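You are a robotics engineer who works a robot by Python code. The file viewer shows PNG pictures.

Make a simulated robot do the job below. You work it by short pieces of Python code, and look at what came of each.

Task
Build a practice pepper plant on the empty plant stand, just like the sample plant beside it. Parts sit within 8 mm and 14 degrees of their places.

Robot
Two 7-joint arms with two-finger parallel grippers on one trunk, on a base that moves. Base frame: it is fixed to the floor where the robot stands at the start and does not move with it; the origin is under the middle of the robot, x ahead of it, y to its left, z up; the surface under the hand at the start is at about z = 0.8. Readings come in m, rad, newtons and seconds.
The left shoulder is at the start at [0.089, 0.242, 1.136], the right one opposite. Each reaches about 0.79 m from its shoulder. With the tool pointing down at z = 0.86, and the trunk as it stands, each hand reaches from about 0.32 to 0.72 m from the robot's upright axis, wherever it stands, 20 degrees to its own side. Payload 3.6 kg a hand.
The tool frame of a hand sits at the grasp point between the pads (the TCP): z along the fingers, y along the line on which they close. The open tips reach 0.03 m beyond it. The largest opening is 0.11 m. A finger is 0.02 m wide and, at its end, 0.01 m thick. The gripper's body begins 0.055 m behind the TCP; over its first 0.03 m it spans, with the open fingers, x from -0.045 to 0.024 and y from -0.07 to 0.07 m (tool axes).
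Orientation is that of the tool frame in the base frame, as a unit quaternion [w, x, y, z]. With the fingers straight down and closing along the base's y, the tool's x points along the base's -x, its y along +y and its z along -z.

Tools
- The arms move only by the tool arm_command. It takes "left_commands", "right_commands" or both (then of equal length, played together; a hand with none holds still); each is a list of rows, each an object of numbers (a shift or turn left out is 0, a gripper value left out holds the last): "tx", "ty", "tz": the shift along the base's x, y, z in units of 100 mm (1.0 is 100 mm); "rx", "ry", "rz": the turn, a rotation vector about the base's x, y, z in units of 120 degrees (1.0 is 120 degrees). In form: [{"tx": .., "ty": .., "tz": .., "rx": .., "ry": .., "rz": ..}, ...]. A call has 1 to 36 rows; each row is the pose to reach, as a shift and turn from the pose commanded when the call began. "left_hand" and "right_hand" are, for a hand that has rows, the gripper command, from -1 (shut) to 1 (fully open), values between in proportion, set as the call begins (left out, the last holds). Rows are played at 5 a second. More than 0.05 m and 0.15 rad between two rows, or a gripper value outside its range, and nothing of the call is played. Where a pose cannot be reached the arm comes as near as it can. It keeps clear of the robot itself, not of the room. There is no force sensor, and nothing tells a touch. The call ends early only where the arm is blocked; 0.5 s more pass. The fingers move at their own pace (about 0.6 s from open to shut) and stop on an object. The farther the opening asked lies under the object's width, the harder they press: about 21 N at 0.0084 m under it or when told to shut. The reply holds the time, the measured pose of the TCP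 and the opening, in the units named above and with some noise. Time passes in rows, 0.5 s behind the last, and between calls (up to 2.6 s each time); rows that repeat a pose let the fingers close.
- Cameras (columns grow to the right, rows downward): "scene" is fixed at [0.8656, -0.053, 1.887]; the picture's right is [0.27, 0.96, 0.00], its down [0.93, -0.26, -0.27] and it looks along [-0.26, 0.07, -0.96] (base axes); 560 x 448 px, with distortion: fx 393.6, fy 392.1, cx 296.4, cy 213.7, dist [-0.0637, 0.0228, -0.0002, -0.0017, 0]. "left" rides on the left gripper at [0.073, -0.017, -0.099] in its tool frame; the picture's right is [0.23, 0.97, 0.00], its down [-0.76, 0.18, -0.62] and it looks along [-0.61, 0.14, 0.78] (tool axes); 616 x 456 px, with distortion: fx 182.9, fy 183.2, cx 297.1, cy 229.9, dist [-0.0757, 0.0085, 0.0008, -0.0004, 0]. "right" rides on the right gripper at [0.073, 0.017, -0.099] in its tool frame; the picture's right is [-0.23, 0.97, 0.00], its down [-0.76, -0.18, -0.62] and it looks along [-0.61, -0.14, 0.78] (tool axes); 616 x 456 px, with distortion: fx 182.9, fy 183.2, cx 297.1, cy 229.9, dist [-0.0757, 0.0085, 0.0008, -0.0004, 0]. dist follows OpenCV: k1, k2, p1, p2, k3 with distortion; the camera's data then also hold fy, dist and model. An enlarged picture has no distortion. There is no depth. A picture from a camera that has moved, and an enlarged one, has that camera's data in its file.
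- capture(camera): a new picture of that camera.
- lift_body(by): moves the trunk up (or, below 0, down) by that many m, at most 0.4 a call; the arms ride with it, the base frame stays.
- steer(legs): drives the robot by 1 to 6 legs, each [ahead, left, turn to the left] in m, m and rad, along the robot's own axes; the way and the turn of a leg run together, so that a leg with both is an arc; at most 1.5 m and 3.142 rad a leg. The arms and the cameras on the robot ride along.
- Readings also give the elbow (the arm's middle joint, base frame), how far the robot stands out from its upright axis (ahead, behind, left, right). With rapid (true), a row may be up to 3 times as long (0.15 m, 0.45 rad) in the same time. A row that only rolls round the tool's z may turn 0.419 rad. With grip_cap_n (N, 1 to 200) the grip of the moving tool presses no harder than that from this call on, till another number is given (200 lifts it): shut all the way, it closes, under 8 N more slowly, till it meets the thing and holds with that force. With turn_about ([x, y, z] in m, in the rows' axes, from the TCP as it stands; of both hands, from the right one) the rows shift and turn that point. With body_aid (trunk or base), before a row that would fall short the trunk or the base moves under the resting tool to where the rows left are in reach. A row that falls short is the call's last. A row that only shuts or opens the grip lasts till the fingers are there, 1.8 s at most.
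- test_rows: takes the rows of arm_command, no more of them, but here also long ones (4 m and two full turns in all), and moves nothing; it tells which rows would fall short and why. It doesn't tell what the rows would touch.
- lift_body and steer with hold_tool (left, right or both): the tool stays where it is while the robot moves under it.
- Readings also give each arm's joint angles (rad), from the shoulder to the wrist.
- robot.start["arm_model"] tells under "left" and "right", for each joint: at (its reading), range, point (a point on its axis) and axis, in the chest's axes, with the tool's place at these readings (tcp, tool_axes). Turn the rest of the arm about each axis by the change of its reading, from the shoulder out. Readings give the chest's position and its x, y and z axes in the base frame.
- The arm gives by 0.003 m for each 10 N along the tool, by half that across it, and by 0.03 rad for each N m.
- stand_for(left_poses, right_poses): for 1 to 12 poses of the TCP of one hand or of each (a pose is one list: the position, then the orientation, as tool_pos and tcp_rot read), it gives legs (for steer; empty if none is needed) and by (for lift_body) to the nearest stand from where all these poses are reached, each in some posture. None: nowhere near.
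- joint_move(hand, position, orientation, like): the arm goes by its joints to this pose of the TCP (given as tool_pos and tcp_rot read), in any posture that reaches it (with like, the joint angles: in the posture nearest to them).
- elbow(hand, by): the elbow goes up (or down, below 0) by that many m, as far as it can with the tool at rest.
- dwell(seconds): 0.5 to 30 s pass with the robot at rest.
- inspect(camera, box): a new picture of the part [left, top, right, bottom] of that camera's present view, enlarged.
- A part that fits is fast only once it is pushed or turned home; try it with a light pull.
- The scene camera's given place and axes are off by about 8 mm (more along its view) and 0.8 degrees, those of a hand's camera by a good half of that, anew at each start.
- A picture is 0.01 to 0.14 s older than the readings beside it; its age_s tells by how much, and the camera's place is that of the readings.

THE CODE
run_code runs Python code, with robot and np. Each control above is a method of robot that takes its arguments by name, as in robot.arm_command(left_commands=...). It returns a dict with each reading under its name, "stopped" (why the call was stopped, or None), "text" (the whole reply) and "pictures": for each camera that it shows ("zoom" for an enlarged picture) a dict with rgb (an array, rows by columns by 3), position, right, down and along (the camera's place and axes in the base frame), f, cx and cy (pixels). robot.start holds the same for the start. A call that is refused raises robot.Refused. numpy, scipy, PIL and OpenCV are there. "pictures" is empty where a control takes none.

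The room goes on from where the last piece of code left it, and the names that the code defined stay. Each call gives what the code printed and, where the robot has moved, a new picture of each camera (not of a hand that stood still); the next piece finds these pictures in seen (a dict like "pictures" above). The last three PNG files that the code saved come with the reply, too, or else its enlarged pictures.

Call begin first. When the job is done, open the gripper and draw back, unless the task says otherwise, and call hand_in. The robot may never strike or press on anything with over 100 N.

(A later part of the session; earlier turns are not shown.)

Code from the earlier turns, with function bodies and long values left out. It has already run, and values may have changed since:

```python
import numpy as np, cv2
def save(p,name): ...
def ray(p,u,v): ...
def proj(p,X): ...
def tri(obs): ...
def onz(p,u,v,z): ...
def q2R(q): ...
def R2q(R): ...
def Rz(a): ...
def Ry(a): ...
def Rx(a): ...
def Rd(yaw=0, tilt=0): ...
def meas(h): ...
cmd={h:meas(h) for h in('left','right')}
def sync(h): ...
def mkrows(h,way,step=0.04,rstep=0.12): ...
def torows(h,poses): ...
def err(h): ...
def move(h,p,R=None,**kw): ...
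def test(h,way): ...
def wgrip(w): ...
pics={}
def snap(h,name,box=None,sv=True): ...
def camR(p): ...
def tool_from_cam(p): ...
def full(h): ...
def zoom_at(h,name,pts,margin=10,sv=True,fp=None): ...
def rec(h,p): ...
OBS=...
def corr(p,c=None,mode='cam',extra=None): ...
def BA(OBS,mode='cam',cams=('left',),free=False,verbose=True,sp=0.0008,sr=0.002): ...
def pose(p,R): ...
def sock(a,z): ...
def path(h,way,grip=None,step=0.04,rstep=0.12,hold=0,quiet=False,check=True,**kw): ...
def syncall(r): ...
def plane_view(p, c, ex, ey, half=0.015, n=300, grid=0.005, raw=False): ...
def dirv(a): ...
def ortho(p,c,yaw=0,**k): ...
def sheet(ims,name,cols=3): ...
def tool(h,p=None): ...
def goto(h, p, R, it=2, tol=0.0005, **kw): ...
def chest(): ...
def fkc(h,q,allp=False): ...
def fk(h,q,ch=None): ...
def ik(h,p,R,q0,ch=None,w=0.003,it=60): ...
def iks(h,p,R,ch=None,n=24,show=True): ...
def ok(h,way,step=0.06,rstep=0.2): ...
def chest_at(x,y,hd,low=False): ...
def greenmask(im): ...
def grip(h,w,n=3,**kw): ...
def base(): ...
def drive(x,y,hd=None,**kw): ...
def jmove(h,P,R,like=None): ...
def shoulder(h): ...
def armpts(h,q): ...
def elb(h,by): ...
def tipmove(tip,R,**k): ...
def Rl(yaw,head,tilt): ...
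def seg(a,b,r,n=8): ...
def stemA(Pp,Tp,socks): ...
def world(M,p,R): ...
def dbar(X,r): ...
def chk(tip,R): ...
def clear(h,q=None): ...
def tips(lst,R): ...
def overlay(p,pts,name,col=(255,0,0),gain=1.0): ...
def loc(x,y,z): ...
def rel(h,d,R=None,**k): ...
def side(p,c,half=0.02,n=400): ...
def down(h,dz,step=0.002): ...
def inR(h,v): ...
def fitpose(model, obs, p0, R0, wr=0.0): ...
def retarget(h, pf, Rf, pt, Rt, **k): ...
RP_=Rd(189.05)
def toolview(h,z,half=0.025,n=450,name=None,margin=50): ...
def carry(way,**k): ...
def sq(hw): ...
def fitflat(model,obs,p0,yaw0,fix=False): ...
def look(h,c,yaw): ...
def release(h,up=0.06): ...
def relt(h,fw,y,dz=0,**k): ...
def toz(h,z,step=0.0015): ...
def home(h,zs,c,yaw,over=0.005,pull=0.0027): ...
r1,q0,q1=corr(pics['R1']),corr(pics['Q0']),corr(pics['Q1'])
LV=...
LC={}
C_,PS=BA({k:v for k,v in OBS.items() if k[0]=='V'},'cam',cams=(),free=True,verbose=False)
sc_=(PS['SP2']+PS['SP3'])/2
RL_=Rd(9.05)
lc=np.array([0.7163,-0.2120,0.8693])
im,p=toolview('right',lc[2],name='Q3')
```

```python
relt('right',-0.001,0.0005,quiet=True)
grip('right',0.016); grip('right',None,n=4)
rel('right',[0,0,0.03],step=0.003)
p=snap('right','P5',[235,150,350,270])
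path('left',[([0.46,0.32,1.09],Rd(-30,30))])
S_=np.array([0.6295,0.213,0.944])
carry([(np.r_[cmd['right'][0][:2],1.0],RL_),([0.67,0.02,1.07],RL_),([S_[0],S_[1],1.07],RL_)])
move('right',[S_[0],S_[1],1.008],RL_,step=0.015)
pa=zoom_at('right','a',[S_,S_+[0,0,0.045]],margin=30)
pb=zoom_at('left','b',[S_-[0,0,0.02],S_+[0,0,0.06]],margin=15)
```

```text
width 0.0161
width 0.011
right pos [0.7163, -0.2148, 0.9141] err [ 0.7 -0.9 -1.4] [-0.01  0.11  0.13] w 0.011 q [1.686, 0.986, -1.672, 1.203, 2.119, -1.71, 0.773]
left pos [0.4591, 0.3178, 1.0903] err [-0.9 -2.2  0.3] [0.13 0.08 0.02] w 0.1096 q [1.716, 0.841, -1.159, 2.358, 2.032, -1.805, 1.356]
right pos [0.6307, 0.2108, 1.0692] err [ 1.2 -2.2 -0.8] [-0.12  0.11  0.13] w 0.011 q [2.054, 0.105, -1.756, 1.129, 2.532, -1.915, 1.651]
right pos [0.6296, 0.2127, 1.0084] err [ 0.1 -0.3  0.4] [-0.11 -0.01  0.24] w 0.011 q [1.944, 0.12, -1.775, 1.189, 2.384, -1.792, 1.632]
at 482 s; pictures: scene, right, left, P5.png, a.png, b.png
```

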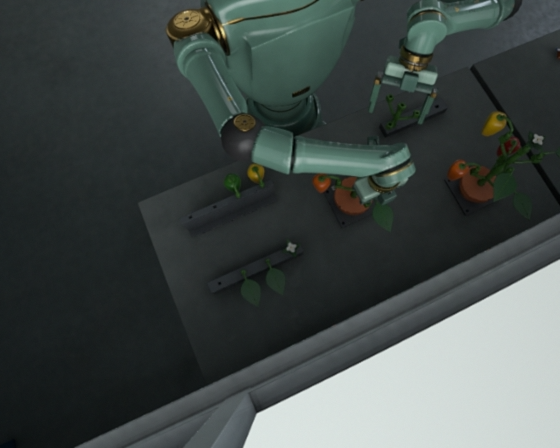

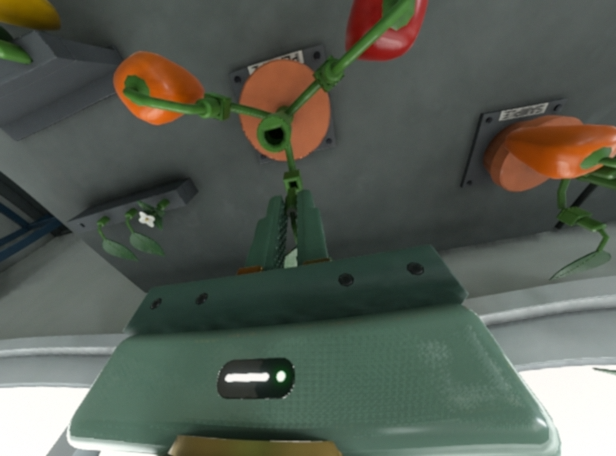

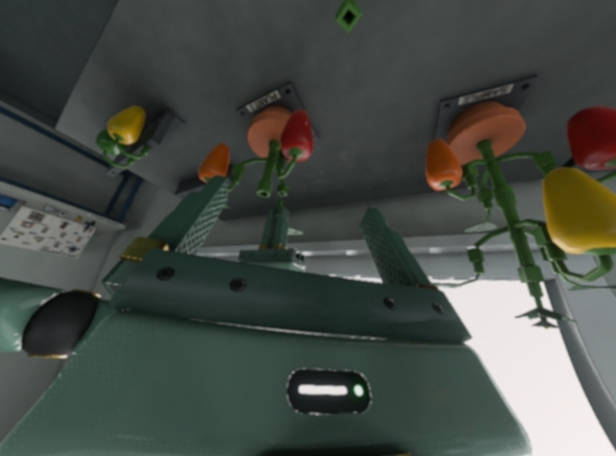

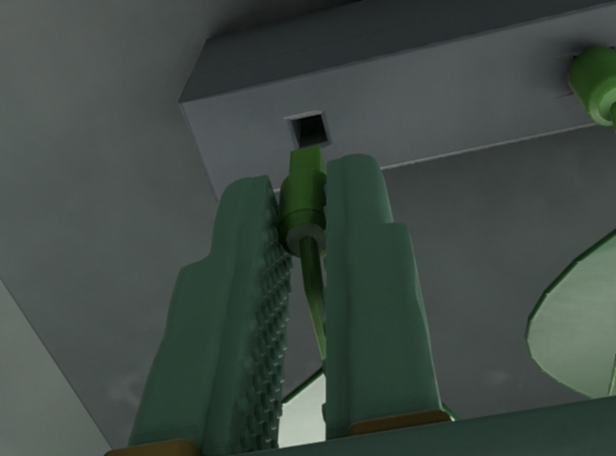

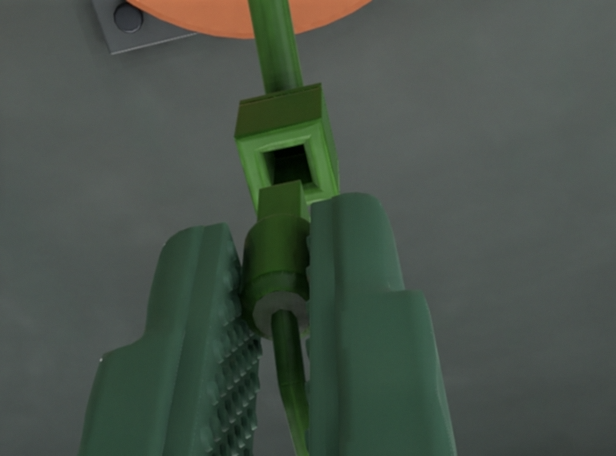

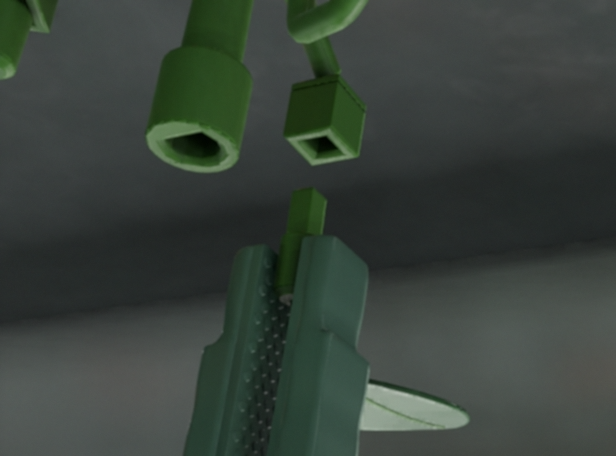

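```python
ps,ys=fitflat(sq(0.0076),[(pa,'im',235,139),(pa,'ip',326,119),(pb,'ip',331,127),(pb,'im',283,137),(pb,'op',359,156),(pb,'om',312,165)],S_,9,fix=True)
pp,yp=fitflat(sq(0.0035),[(pa,'im',260,188),(pa,'ip',301,180),(pb,'ip',313,187),(pb,'im',293,192),(pb,'op',326,200)],S_+[0,0,0.017],9,fix=True)
tp,tR=tool_from_cam(pa); print('peg in tool',(tR.T@(pp-tp)).round(4))
rel('right',ps+[0,0,0.0035]-pp,step=0.004)
sheet(look('right',ps,9),'a.png',2)
```

```text
p [0.6322 0.2115 0.941 ] yaw 9.0 res [-0.5 -4.  -9.5 -2.5  3.5  2.5  6.6  1.7  2.2  2.2  5.3  1.5]
p [0.6308 0.2114 0.9585] yaw 9.0 res [-3.9 -2.1 -4.3 -2.9  5.3  2.7  4.4  1.4  5.2  2.2]
peg in tool [-0.0007 -0.0016  0.05  ]
right pos [0.6327, 0.212, 0.9921] err [ 1.7 -1.2 -2. ] [0.   0.   0.24] w 0.011 q [1.916, 0.12, -1.778, 1.187, 2.351, -1.768, 1.62]
at 484 s; pictures: scene, right, a.png
```

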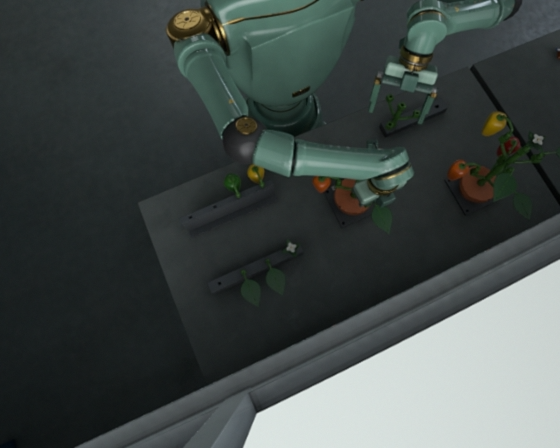

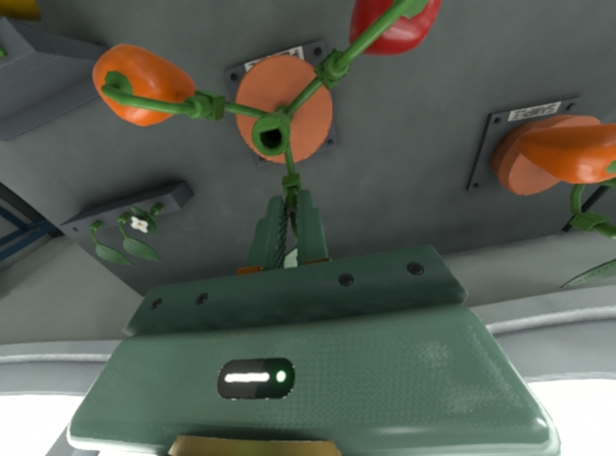

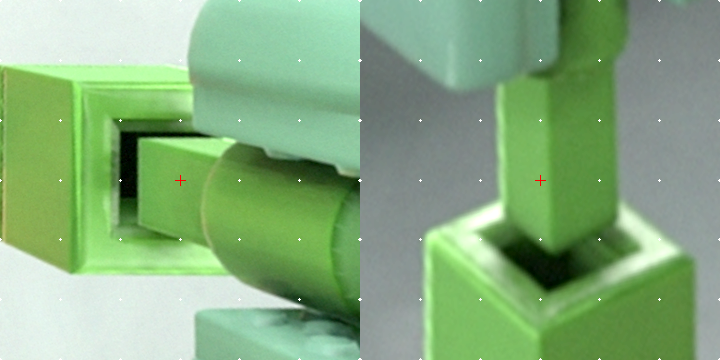

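```python
def insert(h,c,yaw,first=0.008,maxd=0.03):
    tp,tR=down(h,first); b0=tp[2]-cmd[h][0][2]
    ims=look(h,c,yaw); z0=cmd[h][0][2]
    while z0-cmd[h][0][2]<maxd:
        tp,tR=down(h,0.003,step=0.0015)
        if tp[2]-cmd[h][0][2]>0.003: break
    print('travel after first step %.1f mm'%((z0+b0-tp[2])*1000))
    ims+=look(h,c,yaw); toz(h,tp[2]+0.0003)
    sheet(ims,'a.png',2)
insert('right',ps,9)
```

```text
cmd z 0.9861 tool [0.631  0.2114 0.9859] tool-cmd [ 0.  -1.7 -0.2] meas-cmd [ 1.3 -1.9 -1.5] rot [-0.1   0.26  0.08] w 0.011
cmd z 0.9831 tool [0.6323 0.2135 0.9826] tool-cmd [ 1.3  0.3 -0.5] meas-cmd [ 0.6 -0.2 -1.4] rot [-0.16  0.35  0.1 ] w 0.011
cmd z 0.9801 tool [0.6306 0.2137 0.9797] tool-cmd [-0.3  0.5 -0.4] meas-cmd [ 1.5 -0.8 -1.8] rot [-0.2   0.43  0.18] w 0.011
cmd z 0.9771 tool [0.6326 0.2118 0.9768] tool-cmd [ 1.6 -1.3 -0.2] meas-cmd [ 1.3 -2.   0.3] rot [-0.03  0.12  0.06] w 0.011
cmd z 0.9741 tool [0.6303 0.211  0.9758] tool-cmd [-0.7 -2.1  1.7] meas-cmd [ 1.1 -1.7  3.2] rot [-0.22 -0.05  0.02] w 0.011
cmd z 0.9711 tool [0.6313 0.2116 0.9769] tool-cmd [ 0.4 -1.5  5.9] meas-cmd [ 1.  -1.7  6.1] rot [-0.22 -0.09 -0.01] w 0.011
travel after first step 8.9 mm
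cmd z 0.9772 tool [0.6319 0.2127 0.9766] tool-cmd [ 0.9 -0.5 -0.6] meas-cmd [ 1.8 -1.7 -0.7] rot [-0.15  0.23  0.11] w 0.011
at 490 s; pictures: scene, right, a.png
```

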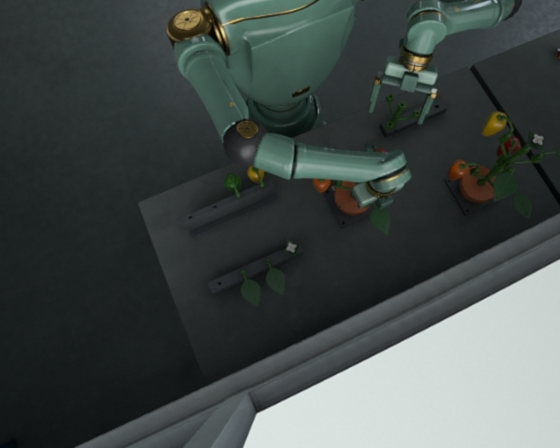

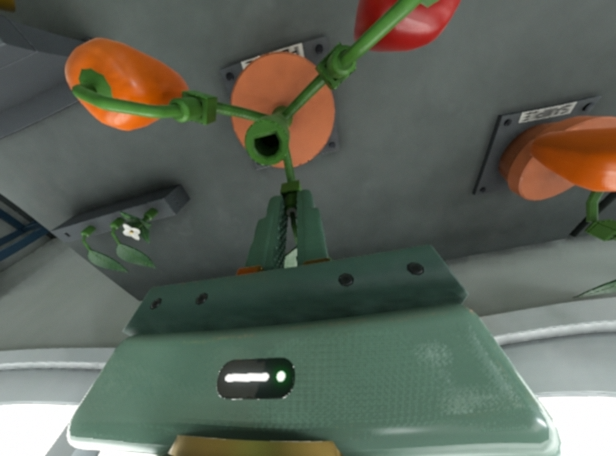

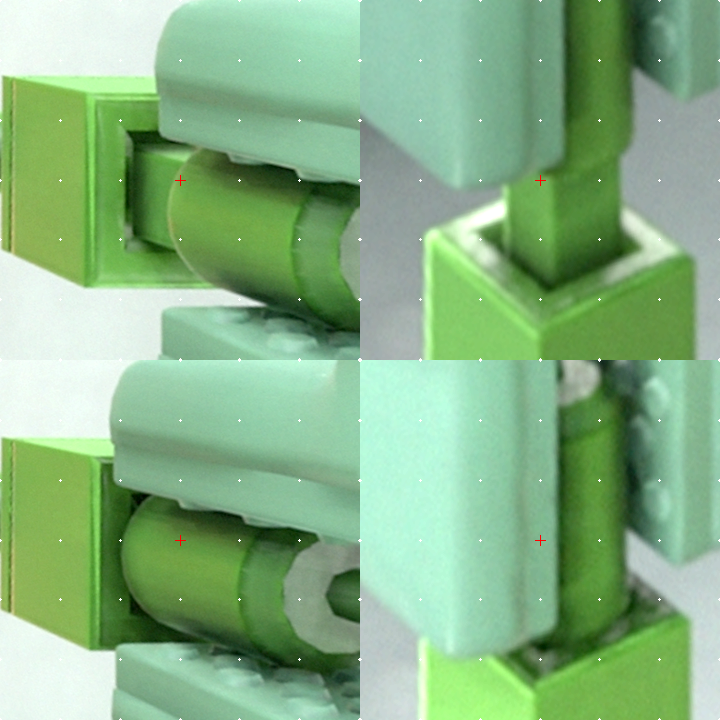

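```python
release('right',0.09)
carry([([0.64,0.10,1.08],Rd(50,10)),([0.63,0.04,1.08],Rd(105,38))],grip=1)
pB=np.array([0.3880,0.3975,0.947])
path('left',[([0.44,0.35,1.08],Rd(-90,5)),([pB[0],pB[1],1.04],Rd(-171))],rstep=0.1,grip=wgrip(0.045))
move('left',[pB[0],pB[1],0.99],Rd(-171),step=0.008)
im,p=toolview('left',pB[2],name='Q2')
sheet([im],'a.png',1)
```

```text
width 0.0171
width 0.0337
right pos [0.6312, 0.0383, 1.079] err [ 1.2 -1.7 -1. ] [-0.12  0.2   0.12] w 0.11 q [1.548, 0.833, -1.056, 1.581, 2.543, -1.841, -0.276]
left pos [0.3881, 0.397, 1.039] err [ 0.1 -0.5 -1. ] [-0.02  0.23  0.06] w 0.0447 q [1.607, 0.939, -1.15, 2.339, 2.613, -2.349, -0.897]
left pos [0.3887, 0.3978, 0.9886] err [ 0.7  0.3 -1.4] [0.1  0.24 0.29] w 0.0447 q [1.415, 0.948, -1.138, 2.368, 2.402, -2.299, -0.956]
tool [0.3876 0.3974 0.9895]
at 506 s; pictures: scene, right, left, a.png
```

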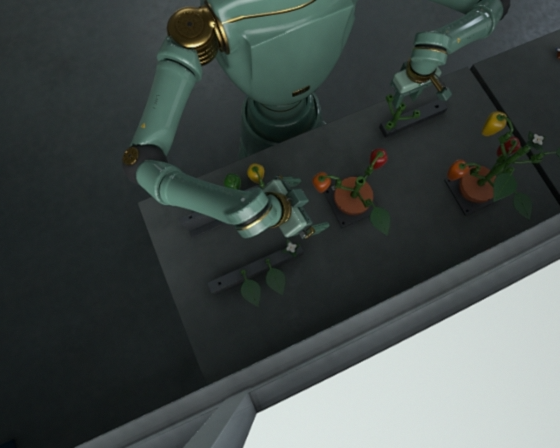

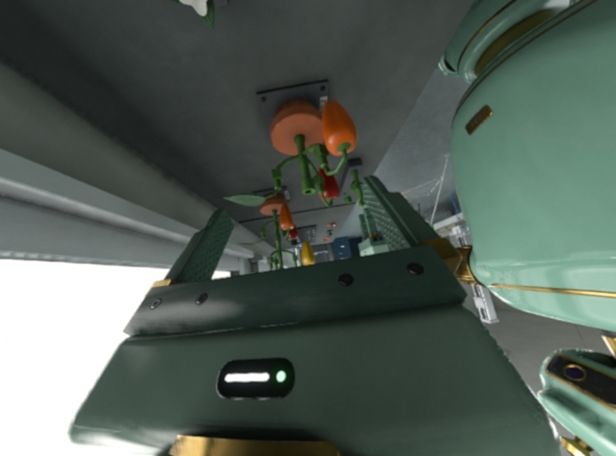

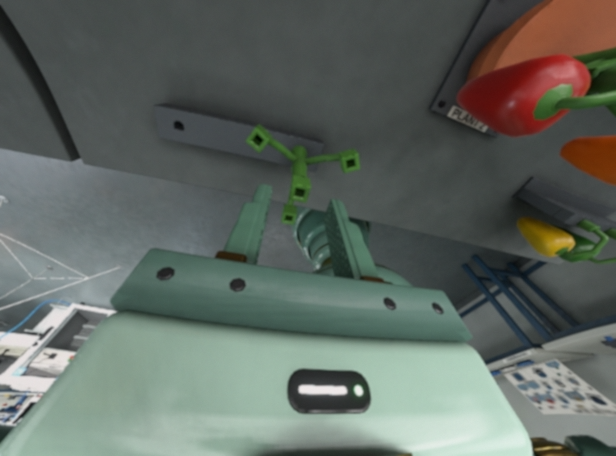

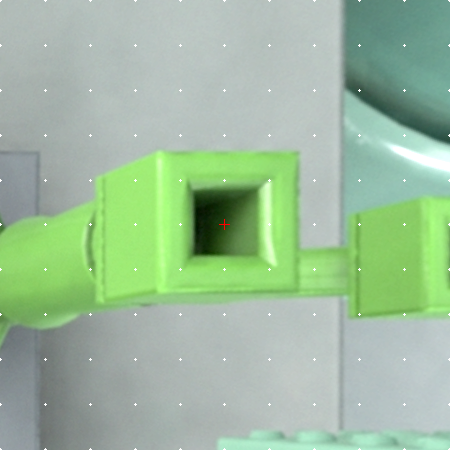

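```python
relt('left',0.0005,0,quiet=True)
move('left',np.r_[cmd['left'][0][:2],0.9555],Rd(-171),step=0.005)
grip('left',0.02); r=grip('left',None,n=4); assert 0.014<r['left_gripper_width']<0.017
rel('left',[0,0,0.03],step=0.003)
TA_=np.array([0.5785,0.2045,0.9774]); RB=Rd(-170.95)
path('left',[([0.40,0.385,1.08],RB),([0.46,0.32,1.17],RB),([TA_[0],TA_[1],1.17],RB)],step=0.025)
move('left',[TA_[0],TA_[1],TA_[2]+0.148+0.03],RB,step=0.008)
pa=snap('left','a',[225,110,385,250])
pb=zoom_at('right','b',[TA_-[0,0,0.03],TA_+[0,0,0.16]],margin=25)
pc=zoom_at('right','c',[TA_-[0,0,0.02],TA_+[0,0,0.06]],margin=15)
```

```text
left pos [0.3869, 0.3969, 0.9551] err [-0.6 -0.5 -0.4] [0.09 0.35 0.29] w 0.0447 q [1.29, 0.944, -1.133, 2.37, 2.255, -2.264, -1.005]
width 0.0198
width 0.0157
left pos [0.387, 0.3977, 0.9854] err [-0.5  0.3 -0.1] [-0.03  0.34  0.18] w 0.0157 q [1.412, 0.949, -1.148, 2.368, 2.382, -2.285, -0.969]
left pos [0.5779, 0.2052, 1.1694] err [-0.6  0.7 -0.6] [0.11 0.12 0.13] w 0.0157 q [2.101, 0.042, -1.442, 1.141, 2.719, -2.342, -1.147]
left pos [0.5779, 0.2046, 1.1546] err [-0.6  0.1 -0.8] [0.1  0.24 0.13] w 0.0157 q [2.068, 0.051, -1.436, 1.175, 2.677, -2.316, -1.147]
at 517 s; pictures: scene, left, a.png, b.png, c.png
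```

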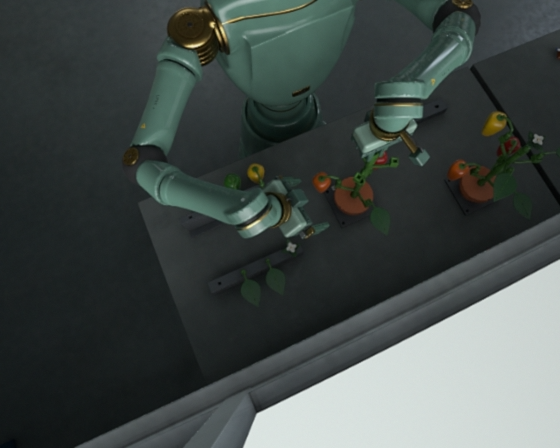

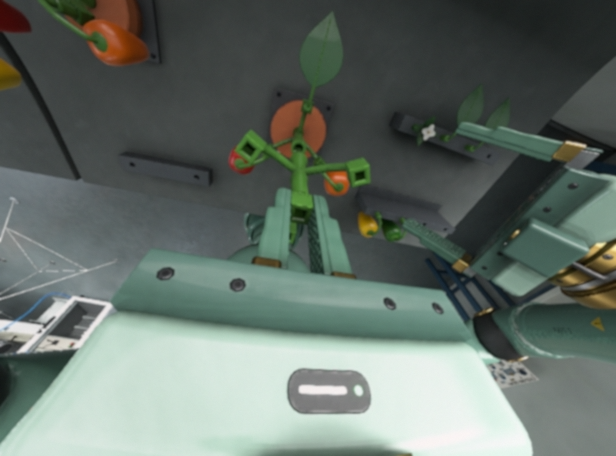

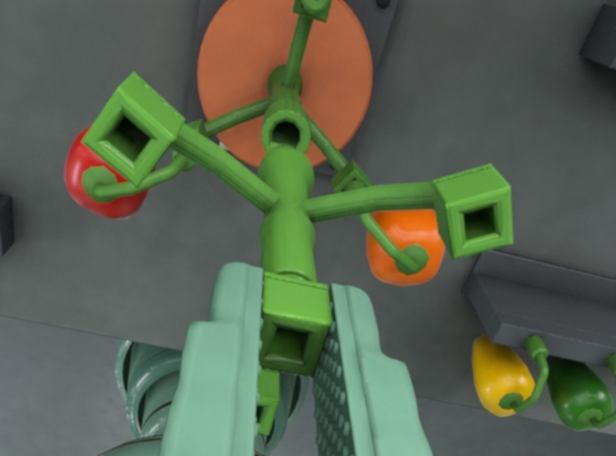

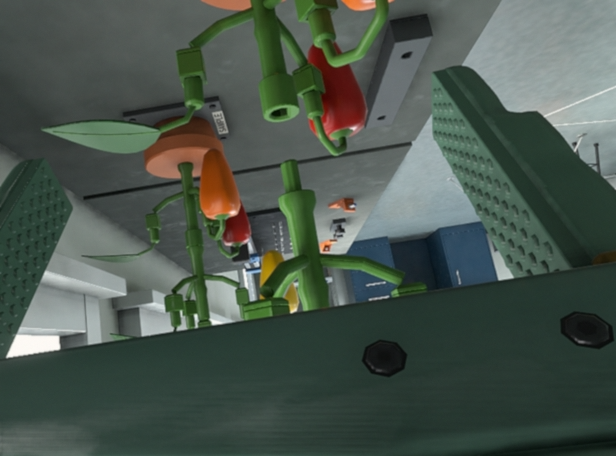

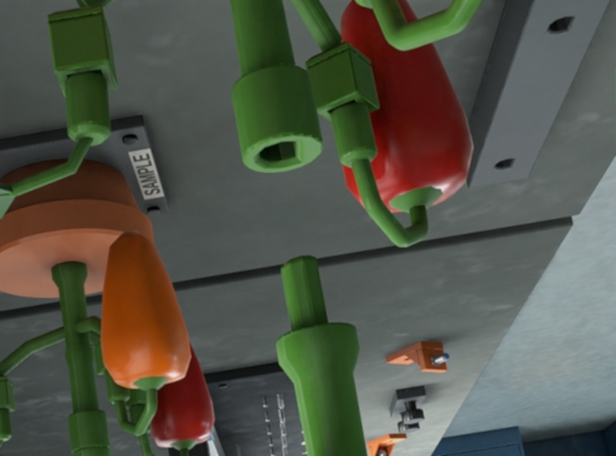

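```python
T_,e=tri([(corr(pa),286,131),(corr(pc),281,153)]); print(T_,e)
fl,e=tri([(corr(pa),286,172),(corr(pc),317,344)]); print(fl,e)
rel('left',T_-fl+[0,0,0.024+0.004],step=0.005)
pa=zoom_at('left','la',[T_],margin=22,sv=False)
pb=zoom_at('right','lb',[T_-[0,0,0.015],T_+[0,0,0.035]],margin=15,sv=False)
sheet([ortho(pa,T_,9,half=0.02,n=400),side(pb,T_+[0,0,0.008])],'a.png',2)
```

```text
[0.5799 0.2045 0.9764] [np.float64(0.0), np.float64(0.0)]
[0.5794 0.2047 1.0328] [np.float64(0.2), np.float64(0.2)]
left pos [0.5785, 0.2041, 1.1288] err [-0.5 -0.2  1.8] [0.11 0.12 0.13] w 0.0157 q [2.004, 0.068, -1.429, 1.234, 2.594, -2.269, -1.15]
at 519 s; pictures: scene, left, a.png
```

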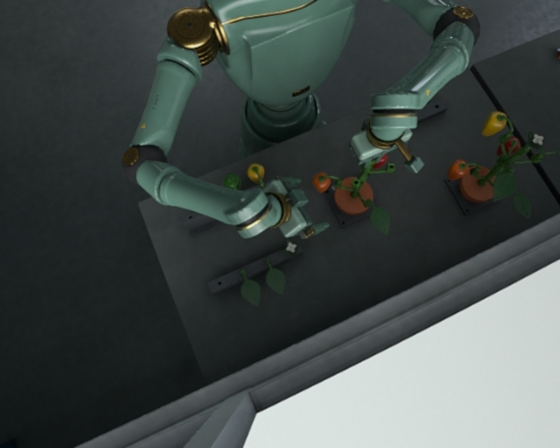

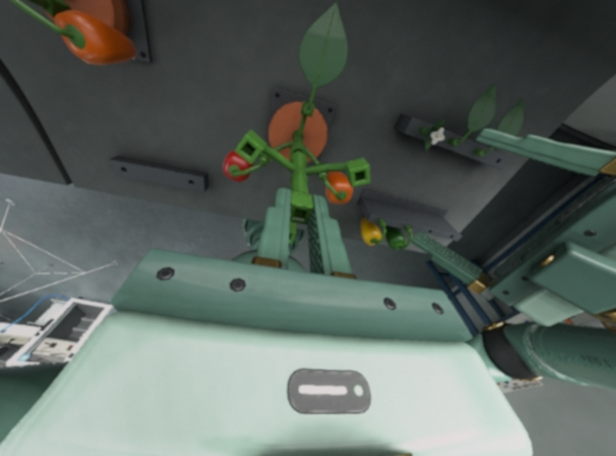

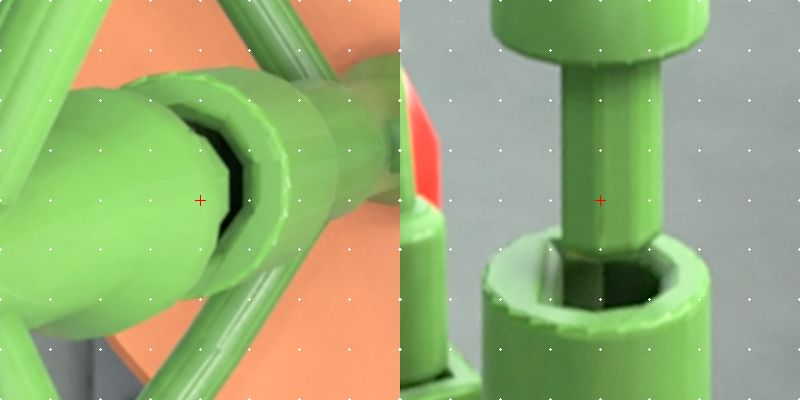

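```python
rel('left',-0.0003*dirv(20)+0.0003*dirv(99),quiet=True)
ims=[]
for dz in(0.009,0.008,0.005,0.003,0.003,0.003):
    tp,tR=down('left',dz)
    pb=zoom_at('right','lb',[T_-[0,0,0.015],T_+[0,0,0.035]],margin=15,sv=False); ims.append(side(pb,T_+[0,0,0.005],half=0.018,n=300))
    if tp[2]-cmd['left'][0][2]>0.0045: break
sheet(ims,'a.png',3)
```

```text
cmd z 1.1180 tool [0.5783 0.2041 1.1173] tool-cmd [-0.3 -0.4 -0.7] meas-cmd [-0.3 -0.6  0.7] rot [-0.04  0.17  0.06] w 0.0157
cmd z 1.1100 tool [0.5788 0.2053 1.1093] tool-cmd [ 0.1  0.8 -0.7] meas-cmd [-0.7 -1.   0.2] rot [-0.29  0.35 -0.02] w 0.0157
cmd z 1.1050 tool [0.5782 0.204  1.106 ] tool-cmd [-0.4 -0.5  1. ] meas-cmd [ 1.  -0.3  0.1] rot [-0.04  0.24 -0.04] w 0.0157
cmd z 1.1020 tool [0.5789 0.2039 1.1027] tool-cmd [ 0.3 -0.6  0.7] meas-cmd [0.5 0.  0.9] rot [-0.14  0.17  0.09] w 0.0157
cmd z 1.0990 tool [0.5788 0.2038 1.1027] tool-cmd [ 0.1 -0.7  3.7] meas-cmd [ 0.4 -0.2  3.9] rot [-0.09  0.13  0.09] w 0.0157
cmd z 1.0960 tool [0.5787 0.2038 1.1027] tool-cmd [ 0.1 -0.7  6.7] meas-cmd [ 0.4 -0.2  6.9] rot [-0.09  0.11  0.09] w 0.0157
at 524 s; pictures: scene, left, a.png
```

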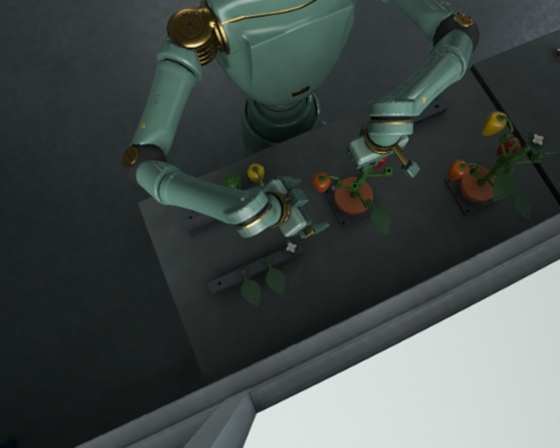

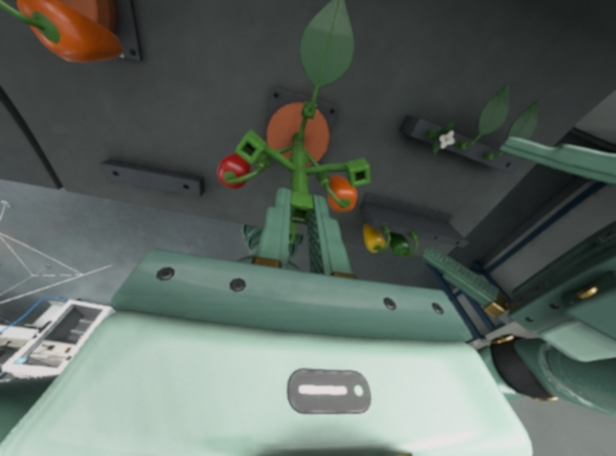

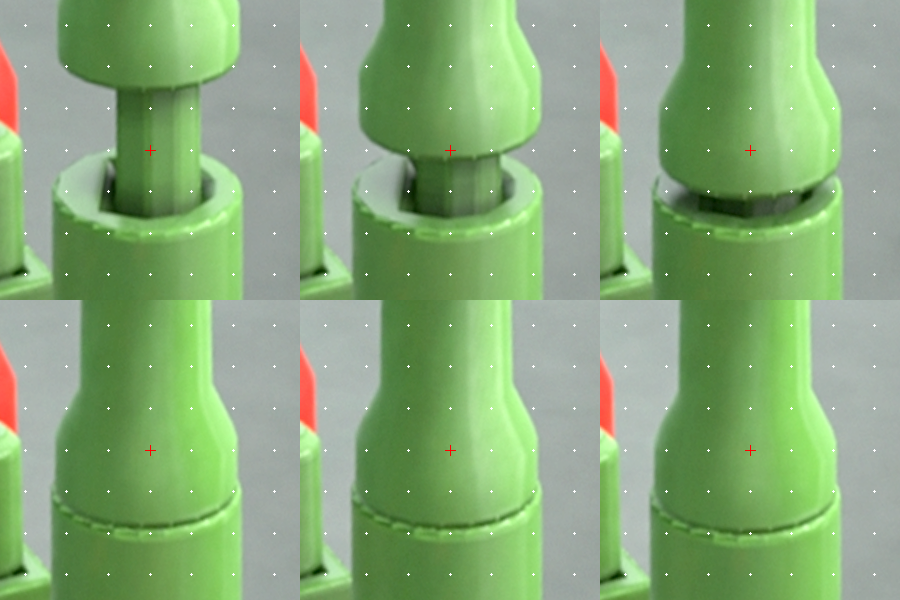

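```python
ims=[]
for z in(1.1025,1.1055):
    toz('left',z)
    pb=zoom_at('right','lb',[T_-[0,0,0.015],T_+[0,0,0.035]],margin=15,sv=False); ims.append(side(pb,T_+[0,0,0.005],half=0.018,n=300))
toz('left',1.097); toz('left',1.1022)
grip('left',0.021,n=2); grip('left',0.045,n=2); rel('left',[0,0,0.06],step=0.01)
pb=zoom_at('right','lb',[T_-[0,0,0.015],T_+[0,0,0.035]],margin=15,sv=False); ims.append(side(pb,T_+[0,0,0.005],half=0.018,n=300))
sheet(ims,'a.png',3)
UR=[T_+[0,0,0.117]]+[T_+dirv(a)*0.06+[0,0,0.084] for a in(69,189,309)]
pa=zoom_at('left','U0',UR,margin=12)
carry([([0.63,0.03,1.16],Rd(105,38))])
pb=zoom_at('right','U1',UR,margin=12)
```

```text
cmd z 1.1025 tool [0.5789 0.2037 1.1027] tool-cmd [ 0.3 -0.8  0.2] meas-cmd [ 0.6 -0.3  0.4] rot [-0.04  0.17  0.09] w 0.0157
cmd z 1.1055 tool [0.5792 0.2037 1.1027] tool-cmd [ 0.5 -0.8 -2.8] meas-cmd [ 0.8 -0.2 -2.6] rot [-0.06  0.26  0.07] w 0.0157
cmd z 1.0970 tool [0.5786 0.2039 1.1026] tool-cmd [-0.1 -0.6  5.6] meas-cmd [0.2 0.  5.9] rot [-0.12  0.07  0.08] w 0.0157
cmd z 1.1022 tool [0.5781 0.2051 1.1022] tool-cmd [-0.6  0.6 -0. ] meas-cmd [ 0.4 -0.3  0.7] rot [-0.03  0.12  0.07] w 0.0157
width 0.0206
width 0.0445
left pos [0.5785, 0.2022, 1.1617] err [-0.2 -2.3 -0.5] [-0.13  0.22  0.13] w 0.0445 q [2.08, 0.044, -1.438, 1.154, 2.691, -2.327, -1.152]
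right pos [0.6325, 0.0305, 1.1579] err [ 2.5  0.5 -2.1] [-0.2  -0.02 -0.04] w 0.11 q [1.756, 0.812, -1.103, 1.487, 2.724, -1.986, -0.166]
at 533 s; pictures: scene, right, left, a.png, U0.png, U1.png
```

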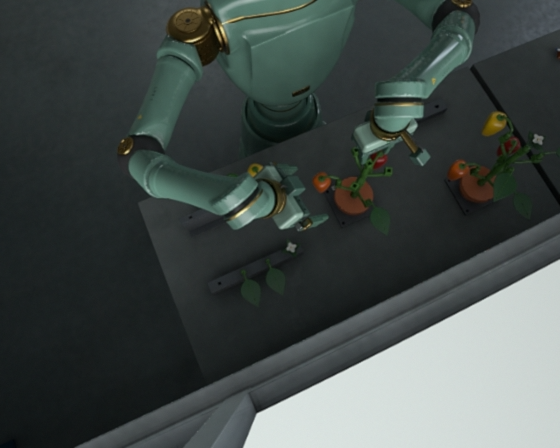

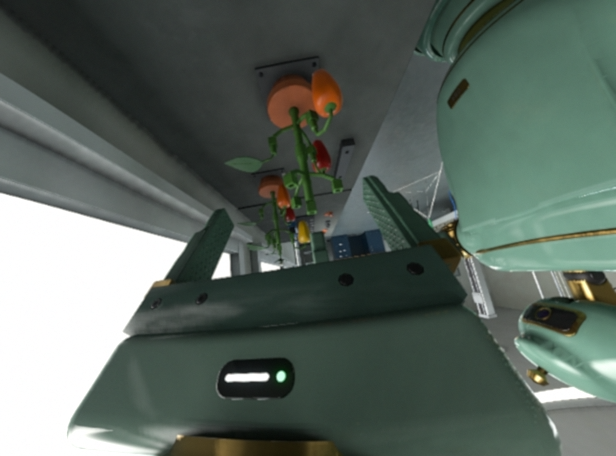

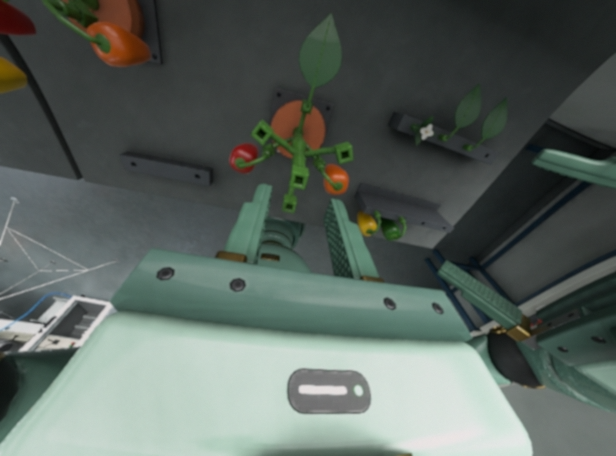

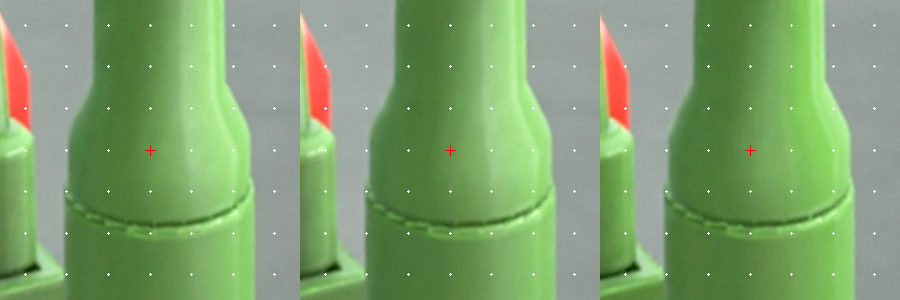

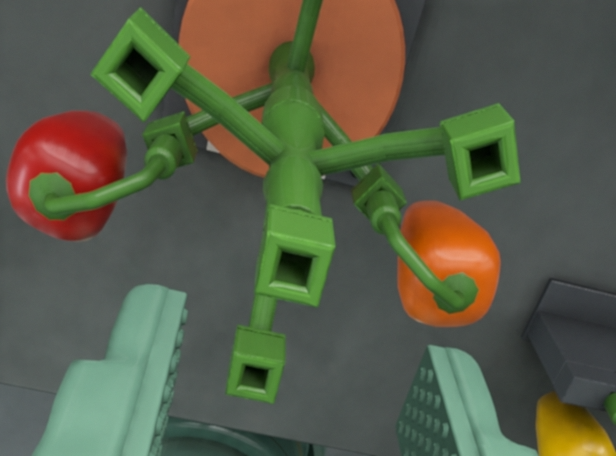

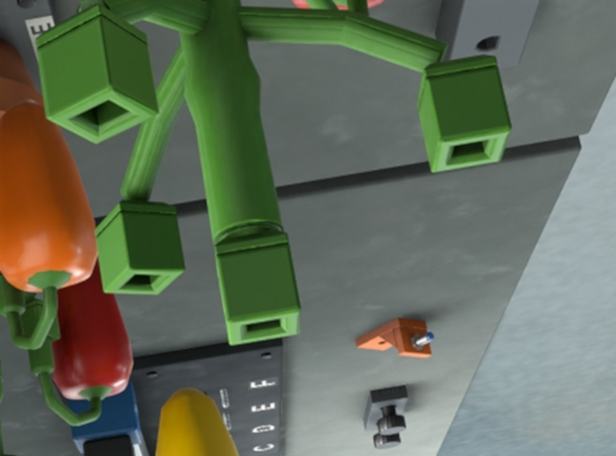

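```python
u0,u1=pics['U0'],pics['U1']
MB=dict(top=[0,0,0],**{'s%d'%a:dirv(a)*0.052+[0,0,-0.033] for a in(60,180,300)})
pBt,RBt=fitpose(MB,[(u0,'top',295,270),(u0,'s60',133,70),(u0,'s180',254,379),(u0,'s300',485,161),(u1,'top',263,327),(u1,'s60',139,280),(u1,'s180',468,152),(u1,'s300',101,115)],T_+[0,0,0.117],Rz(9),wr=300)
path('left',[([0.52,0.28,1.20],Rd(-110)),([0.45,0.33,1.19],Rd(-35,30))],rstep=0.1,grip=1)
S_=np.array([0.5585,0.1555,0.9445]); RO=Rd(69,30)
tipO=S_+dirv(249)*0.002+[0,0,0.0085]; tcpO=tipO-0.028*RO[:,2]
carry([(tcpO-0.12*RO[:,2]+[0.01,-0.01,0.02],RO)],grip=wgrip(0.03))
move('right',tcpO-0.04*RO[:,2],RO,step=0.01)
pa=zoom_at('right','a',[S_,S_+[0,0,0.04]],margin=45)
pb=zoom_at('left','b',[S_-[0,0,0.02],S_+[0,0,0.15]],margin=22)
tp,tR=tool_from_cam(pa); print(proj(corr(pa),[S_,S_+[0,0,0.017],tp+0.028*tR[:,2]]))
```

```text
p [0.5796 0.2046 1.0911] yaw 9.2 axis [ 4.0e-04 -2.7e-03  1.0e+00] res [-0.3 -5.6  4.2 -3.1  0.9 -4.4  1.6 -4.5  2.3  0.6  6.   1.8  3.2  0.4
  5.   1.1]
Traceback (most recent call last):
  File "code132", line 5, in <module>
    path('left',[([0.52,0.28,1.20],Rd(-110)),([0.45,0.33,1.19],Rd(-35,30))],rstep=0.1,grip=1)
    ~~~~^^^^^^^^^^^^^^^^^^^^^^^^^^^^^^^^^^^^^^^^^^^^^^^^^^^^^^^^^^^^^^^^^^^^^^^^^^^^^^^^^^^^^
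  File "code17", line 9, in path
    if 'every row is in reach' not in t: raise RuntimeError(t)
                                         ^^^^^^^^^^^^^^^^^^^^^
RuntimeError: left hand would fall short: row 11 (row 11: joint 5 at its end (1 is at the shoulder); short by 0.003 m and 0.035 rad; another posture of the arm reaches the last pose; with body_aid the robot looks for a place from which the rows are in reach)
at 533 s; pictures: scene
```

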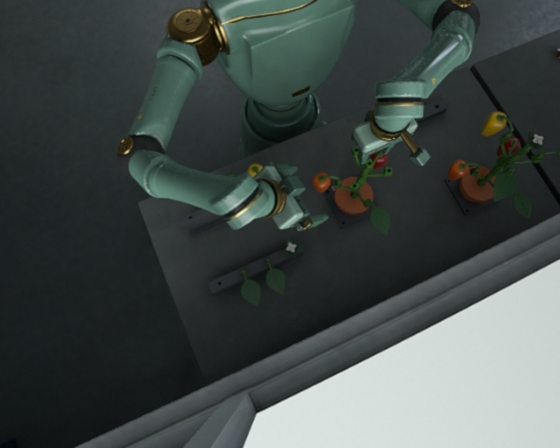

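```python
path('left',[([0.53,0.27,1.17],Rl(-160,-35,15)),([0.48,0.31,1.17],Rl(-100,-35,25)),([0.45,0.33,1.18],Rd(-35,30))],rstep=0.1)
grip('left',0.11)
S_=np.array([0.5585,0.1555,0.9445]); RO=Rd(69,30)
tipO=S_+dirv(249)*0.002+[0,0,0.0085]; tcpO=tipO-0.028*RO[:,2]
carry([(tcpO-0.12*RO[:,2]+[0.01,-0.01,0.02],RO)],grip=wgrip(0.03))
move('right',tcpO-0.04*RO[:,2],RO,step=0.01)
pa=zoom_at('right','a',[S_,S_+[0,0,0.04]],margin=45)
pb=zoom_at('left','b',[S_-[0,0,0.02],S_+[0,0,0.15]],margin=22)
tp,tR=tool_from_cam(pa); print(proj(corr(pa),[S_,S_+[0,0,0.017],tp+0.028*tR[:,2]]))
```

```text
left pos [0.4498, 0.3294, 1.1791] err [-0.2 -0.6 -0.9] [ 0.13 -0.3   0.01] w 0.0445 q [2.363, 0.913, -1.576, 2.22, 2.334, -1.511, 1.005]
width 0.1095
right pos [0.5423, 0.0742, 1.0992] err [ 1.  -0.3 -2. ] [-0.13  0.22  0.13] w 0.0294 q [1.789, 0.92, -1.257, 2.171, 2.136, -1.597, 0.75]
right pos [0.5455, 0.1212, 1.0108] err [-0.1 -0.7 -1.1] [-0.04  0.28  0.16] w 0.0294 q [1.588, 0.787, -1.342, 2.152, 1.796, -1.466, 0.78]
[[288.13716568 164.52220658]
 [295.10434823 215.16559492]
 [282.29252509 258.67160863]]
at 544 s; pictures: scene, right, left, a.png, b.png
```

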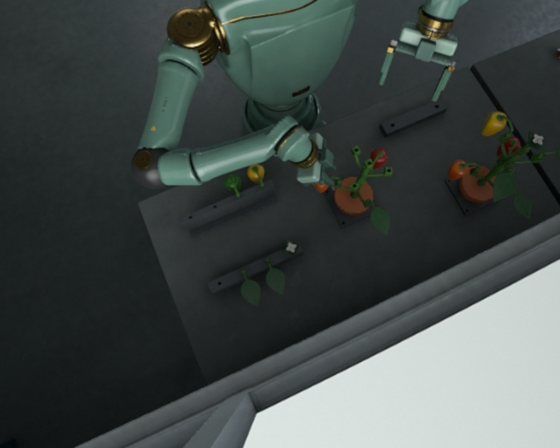

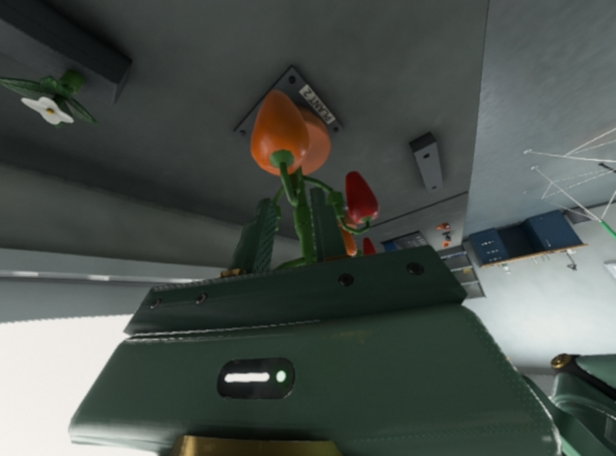

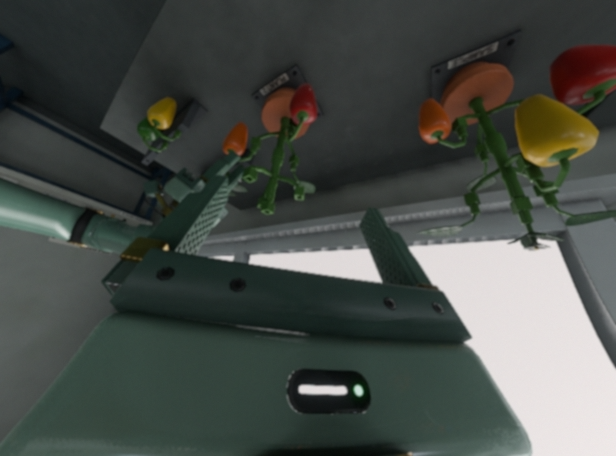

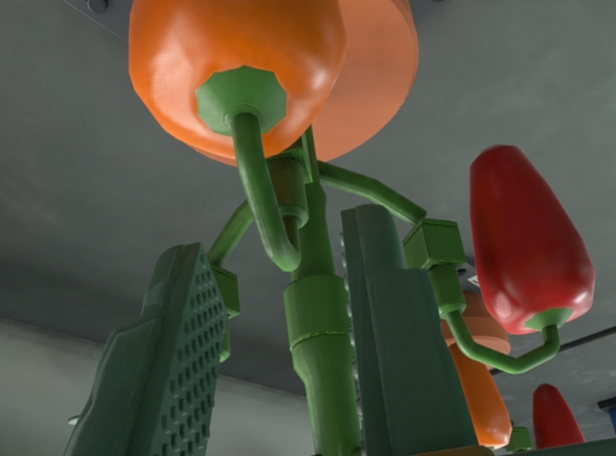

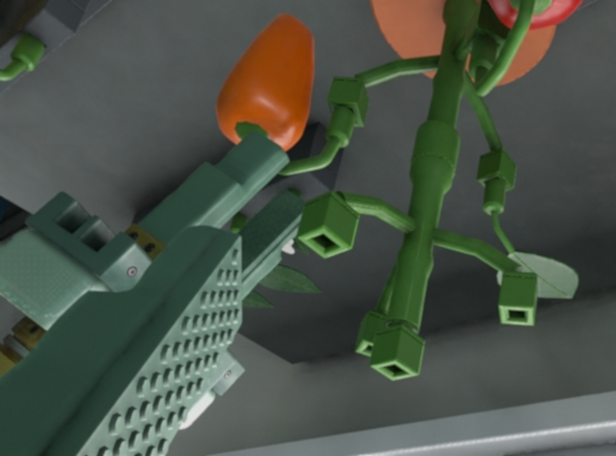

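```python
tcpO2=tcpO-0.0008*RO[:,1]+[0,0,0.001]
move('right',tcpO2,RO,step=0.005)
grip('right',0.021)
pa=zoom_at('right','a',[S_,S_+[0,0,0.04]],margin=35)
pb=zoom_at('left','b',[S_-[0,0,0.02],S_+[0,0,0.15]],margin=22)
print(tool_from_cam(pa)[0]-tcpO)
```

```text
right pos [0.5528, 0.1396, 0.9768] err [-0.7 -0.7 -1.4] [-0.04  0.28  0.16] w 0.0294 q [1.515, 0.728, -1.37, 2.094, 1.684, -1.424, 0.761]
width 0.0208
[8.37887124e-04 3.73169955e-04 7.00189877e-05]
at 547 s; pictures: scene, right, a.png, b.png
```

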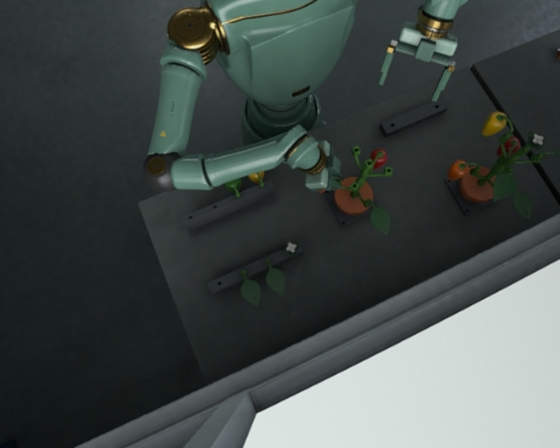

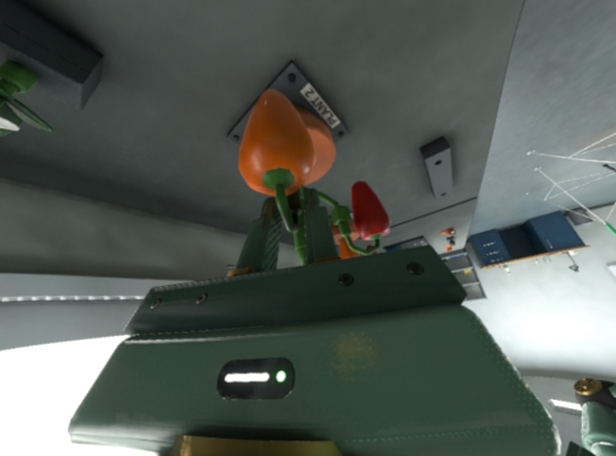

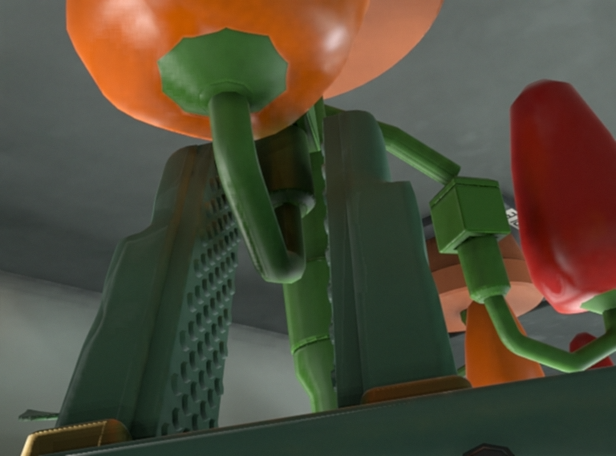

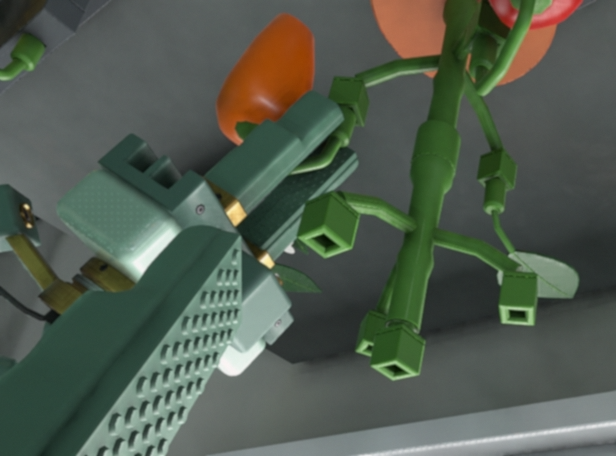

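```python
grip('right',0.015); r=grip('right',None,n=4)
if r['right_gripper_width']>0.009:
    down('right',0.0035,step=0.0012); down('right',-0.003)
grip('right',0.017,n=2); grip('right',0.03,n=2)
move('right',tcpO2-0.05*RO[:,2],RO,step=0.008)
pb=zoom_at('left','b',[S_-[0,0,0.07],S_+[0,0,0.15]],margin=22)
yc=np.array([0.5263,-0.2432,0.909])+dirv(99.05)*0.2055+0.001*dirv(189)
carry([(tcpO2-0.1*RO[:,2],RO),([0.52,0.0,1.05],Rd(120,5)),([yc[0],yc[1],1.02],RP_)],grip=wgrip(0.036))
move('right',[yc[0],yc[1],0.955],RP_,step=0.008)
im,p=toolview('right',0.909,name='P2')
sheet([im],'a.png',1)
```

```text
width 0.0145
width 0.011
cmd z 0.9747 tool [0.5539 0.139  0.9782] tool-cmd [ 0.4 -1.3  3.5] meas-cmd [ 1.  -0.5  2. ] rot [0.02 0.16 0.13] w 0.011
cmd z 0.9777 tool [0.5538 0.1394 0.9766] tool-cmd [ 0.3 -0.8 -1.2] meas-cmd [ 1.2 -0.4 -0.9] rot [-0.07  0.36  0.27] w 0.011
width 0.0169
width 0.0302
right pos [0.5457, 0.1153, 1.0201] err [ 1.1 -1.6 -1.4] [-0.11 -0.11  0.38] w 0.0302 q [1.611, 0.805, -1.335, 2.164, 1.826, -1.48, 0.78]
right pos [0.4931, -0.0422, 1.0193] err [ 0.1 -1.8 -0.7] [0.11 0.01 0.24] w 0.0357 q [1.539, 1.038, -1.155, 2.302, 2.489, -2.288, -1.019]
right pos [0.4952, -0.0417, 0.9546] err [ 2.2 -1.3 -0.4] [ 0.11  0.01 -0.1 ] w 0.0357 q [1.295, 1.033, -1.114, 2.313, 2.231, -2.208, -1.107]
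tool [ 0.4957 -0.042   0.9546]
at 562 s; pictures: scene, right, b.png, a.png
```

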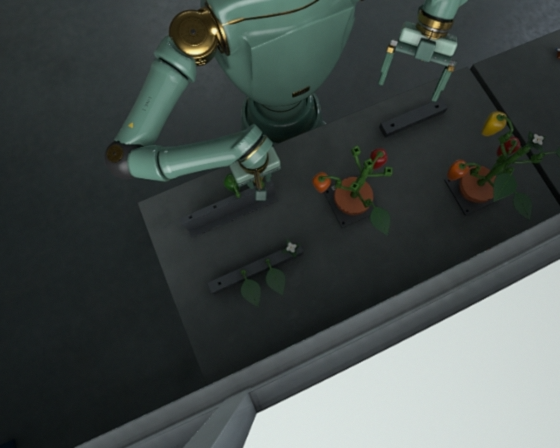

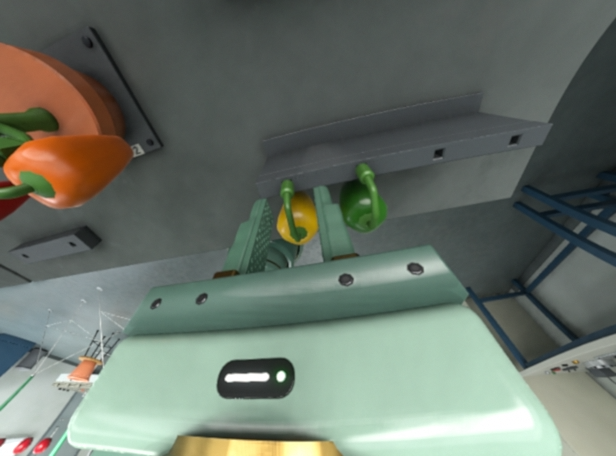

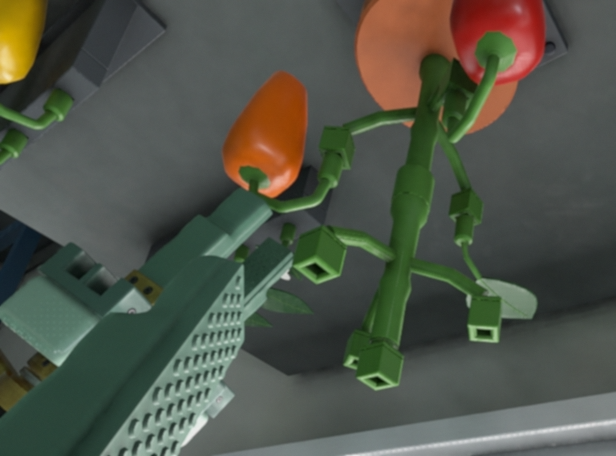

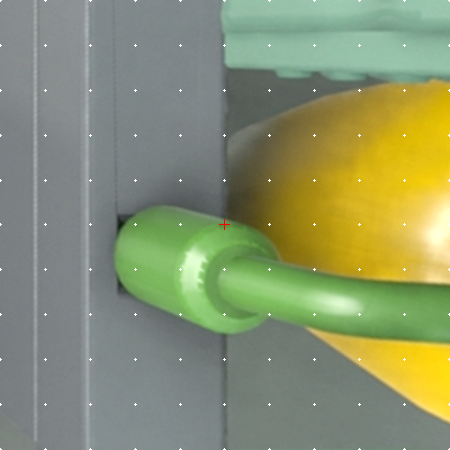

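```python
path('left',[([0.45,0.39,1.17],Rd(-55,32))])
relt('right',0.0,-0.0054,quiet=True)
move('right',np.r_[cmd['right'][0][:2],0.925],RP_,step=0.005)
grip('right',0.024)
im,p=toolview('right',0.909,name='P3')
sheet([im],'a.png',1)
```

```text
left pos [0.4507, 0.3905, 1.1712] err [0.7 0.5 1.2] [-0.06 -0.09 -0.31] w 0.1095 q [2.211, 1.124, -1.501, 2.119, 2.527, -1.566, 0.372]
right pos [0.4928, -0.036, 0.9254] err [ 0.7 -0.9  0.4] [ 0.11  0.01 -0.1 ] w 0.0357 q [1.201, 1.009, -1.121, 2.304, 2.103, -2.161, -1.138]
width 0.0238
tool [ 0.4929 -0.035   0.9246]
at 566 s; pictures: scene, right, left, a.png
```

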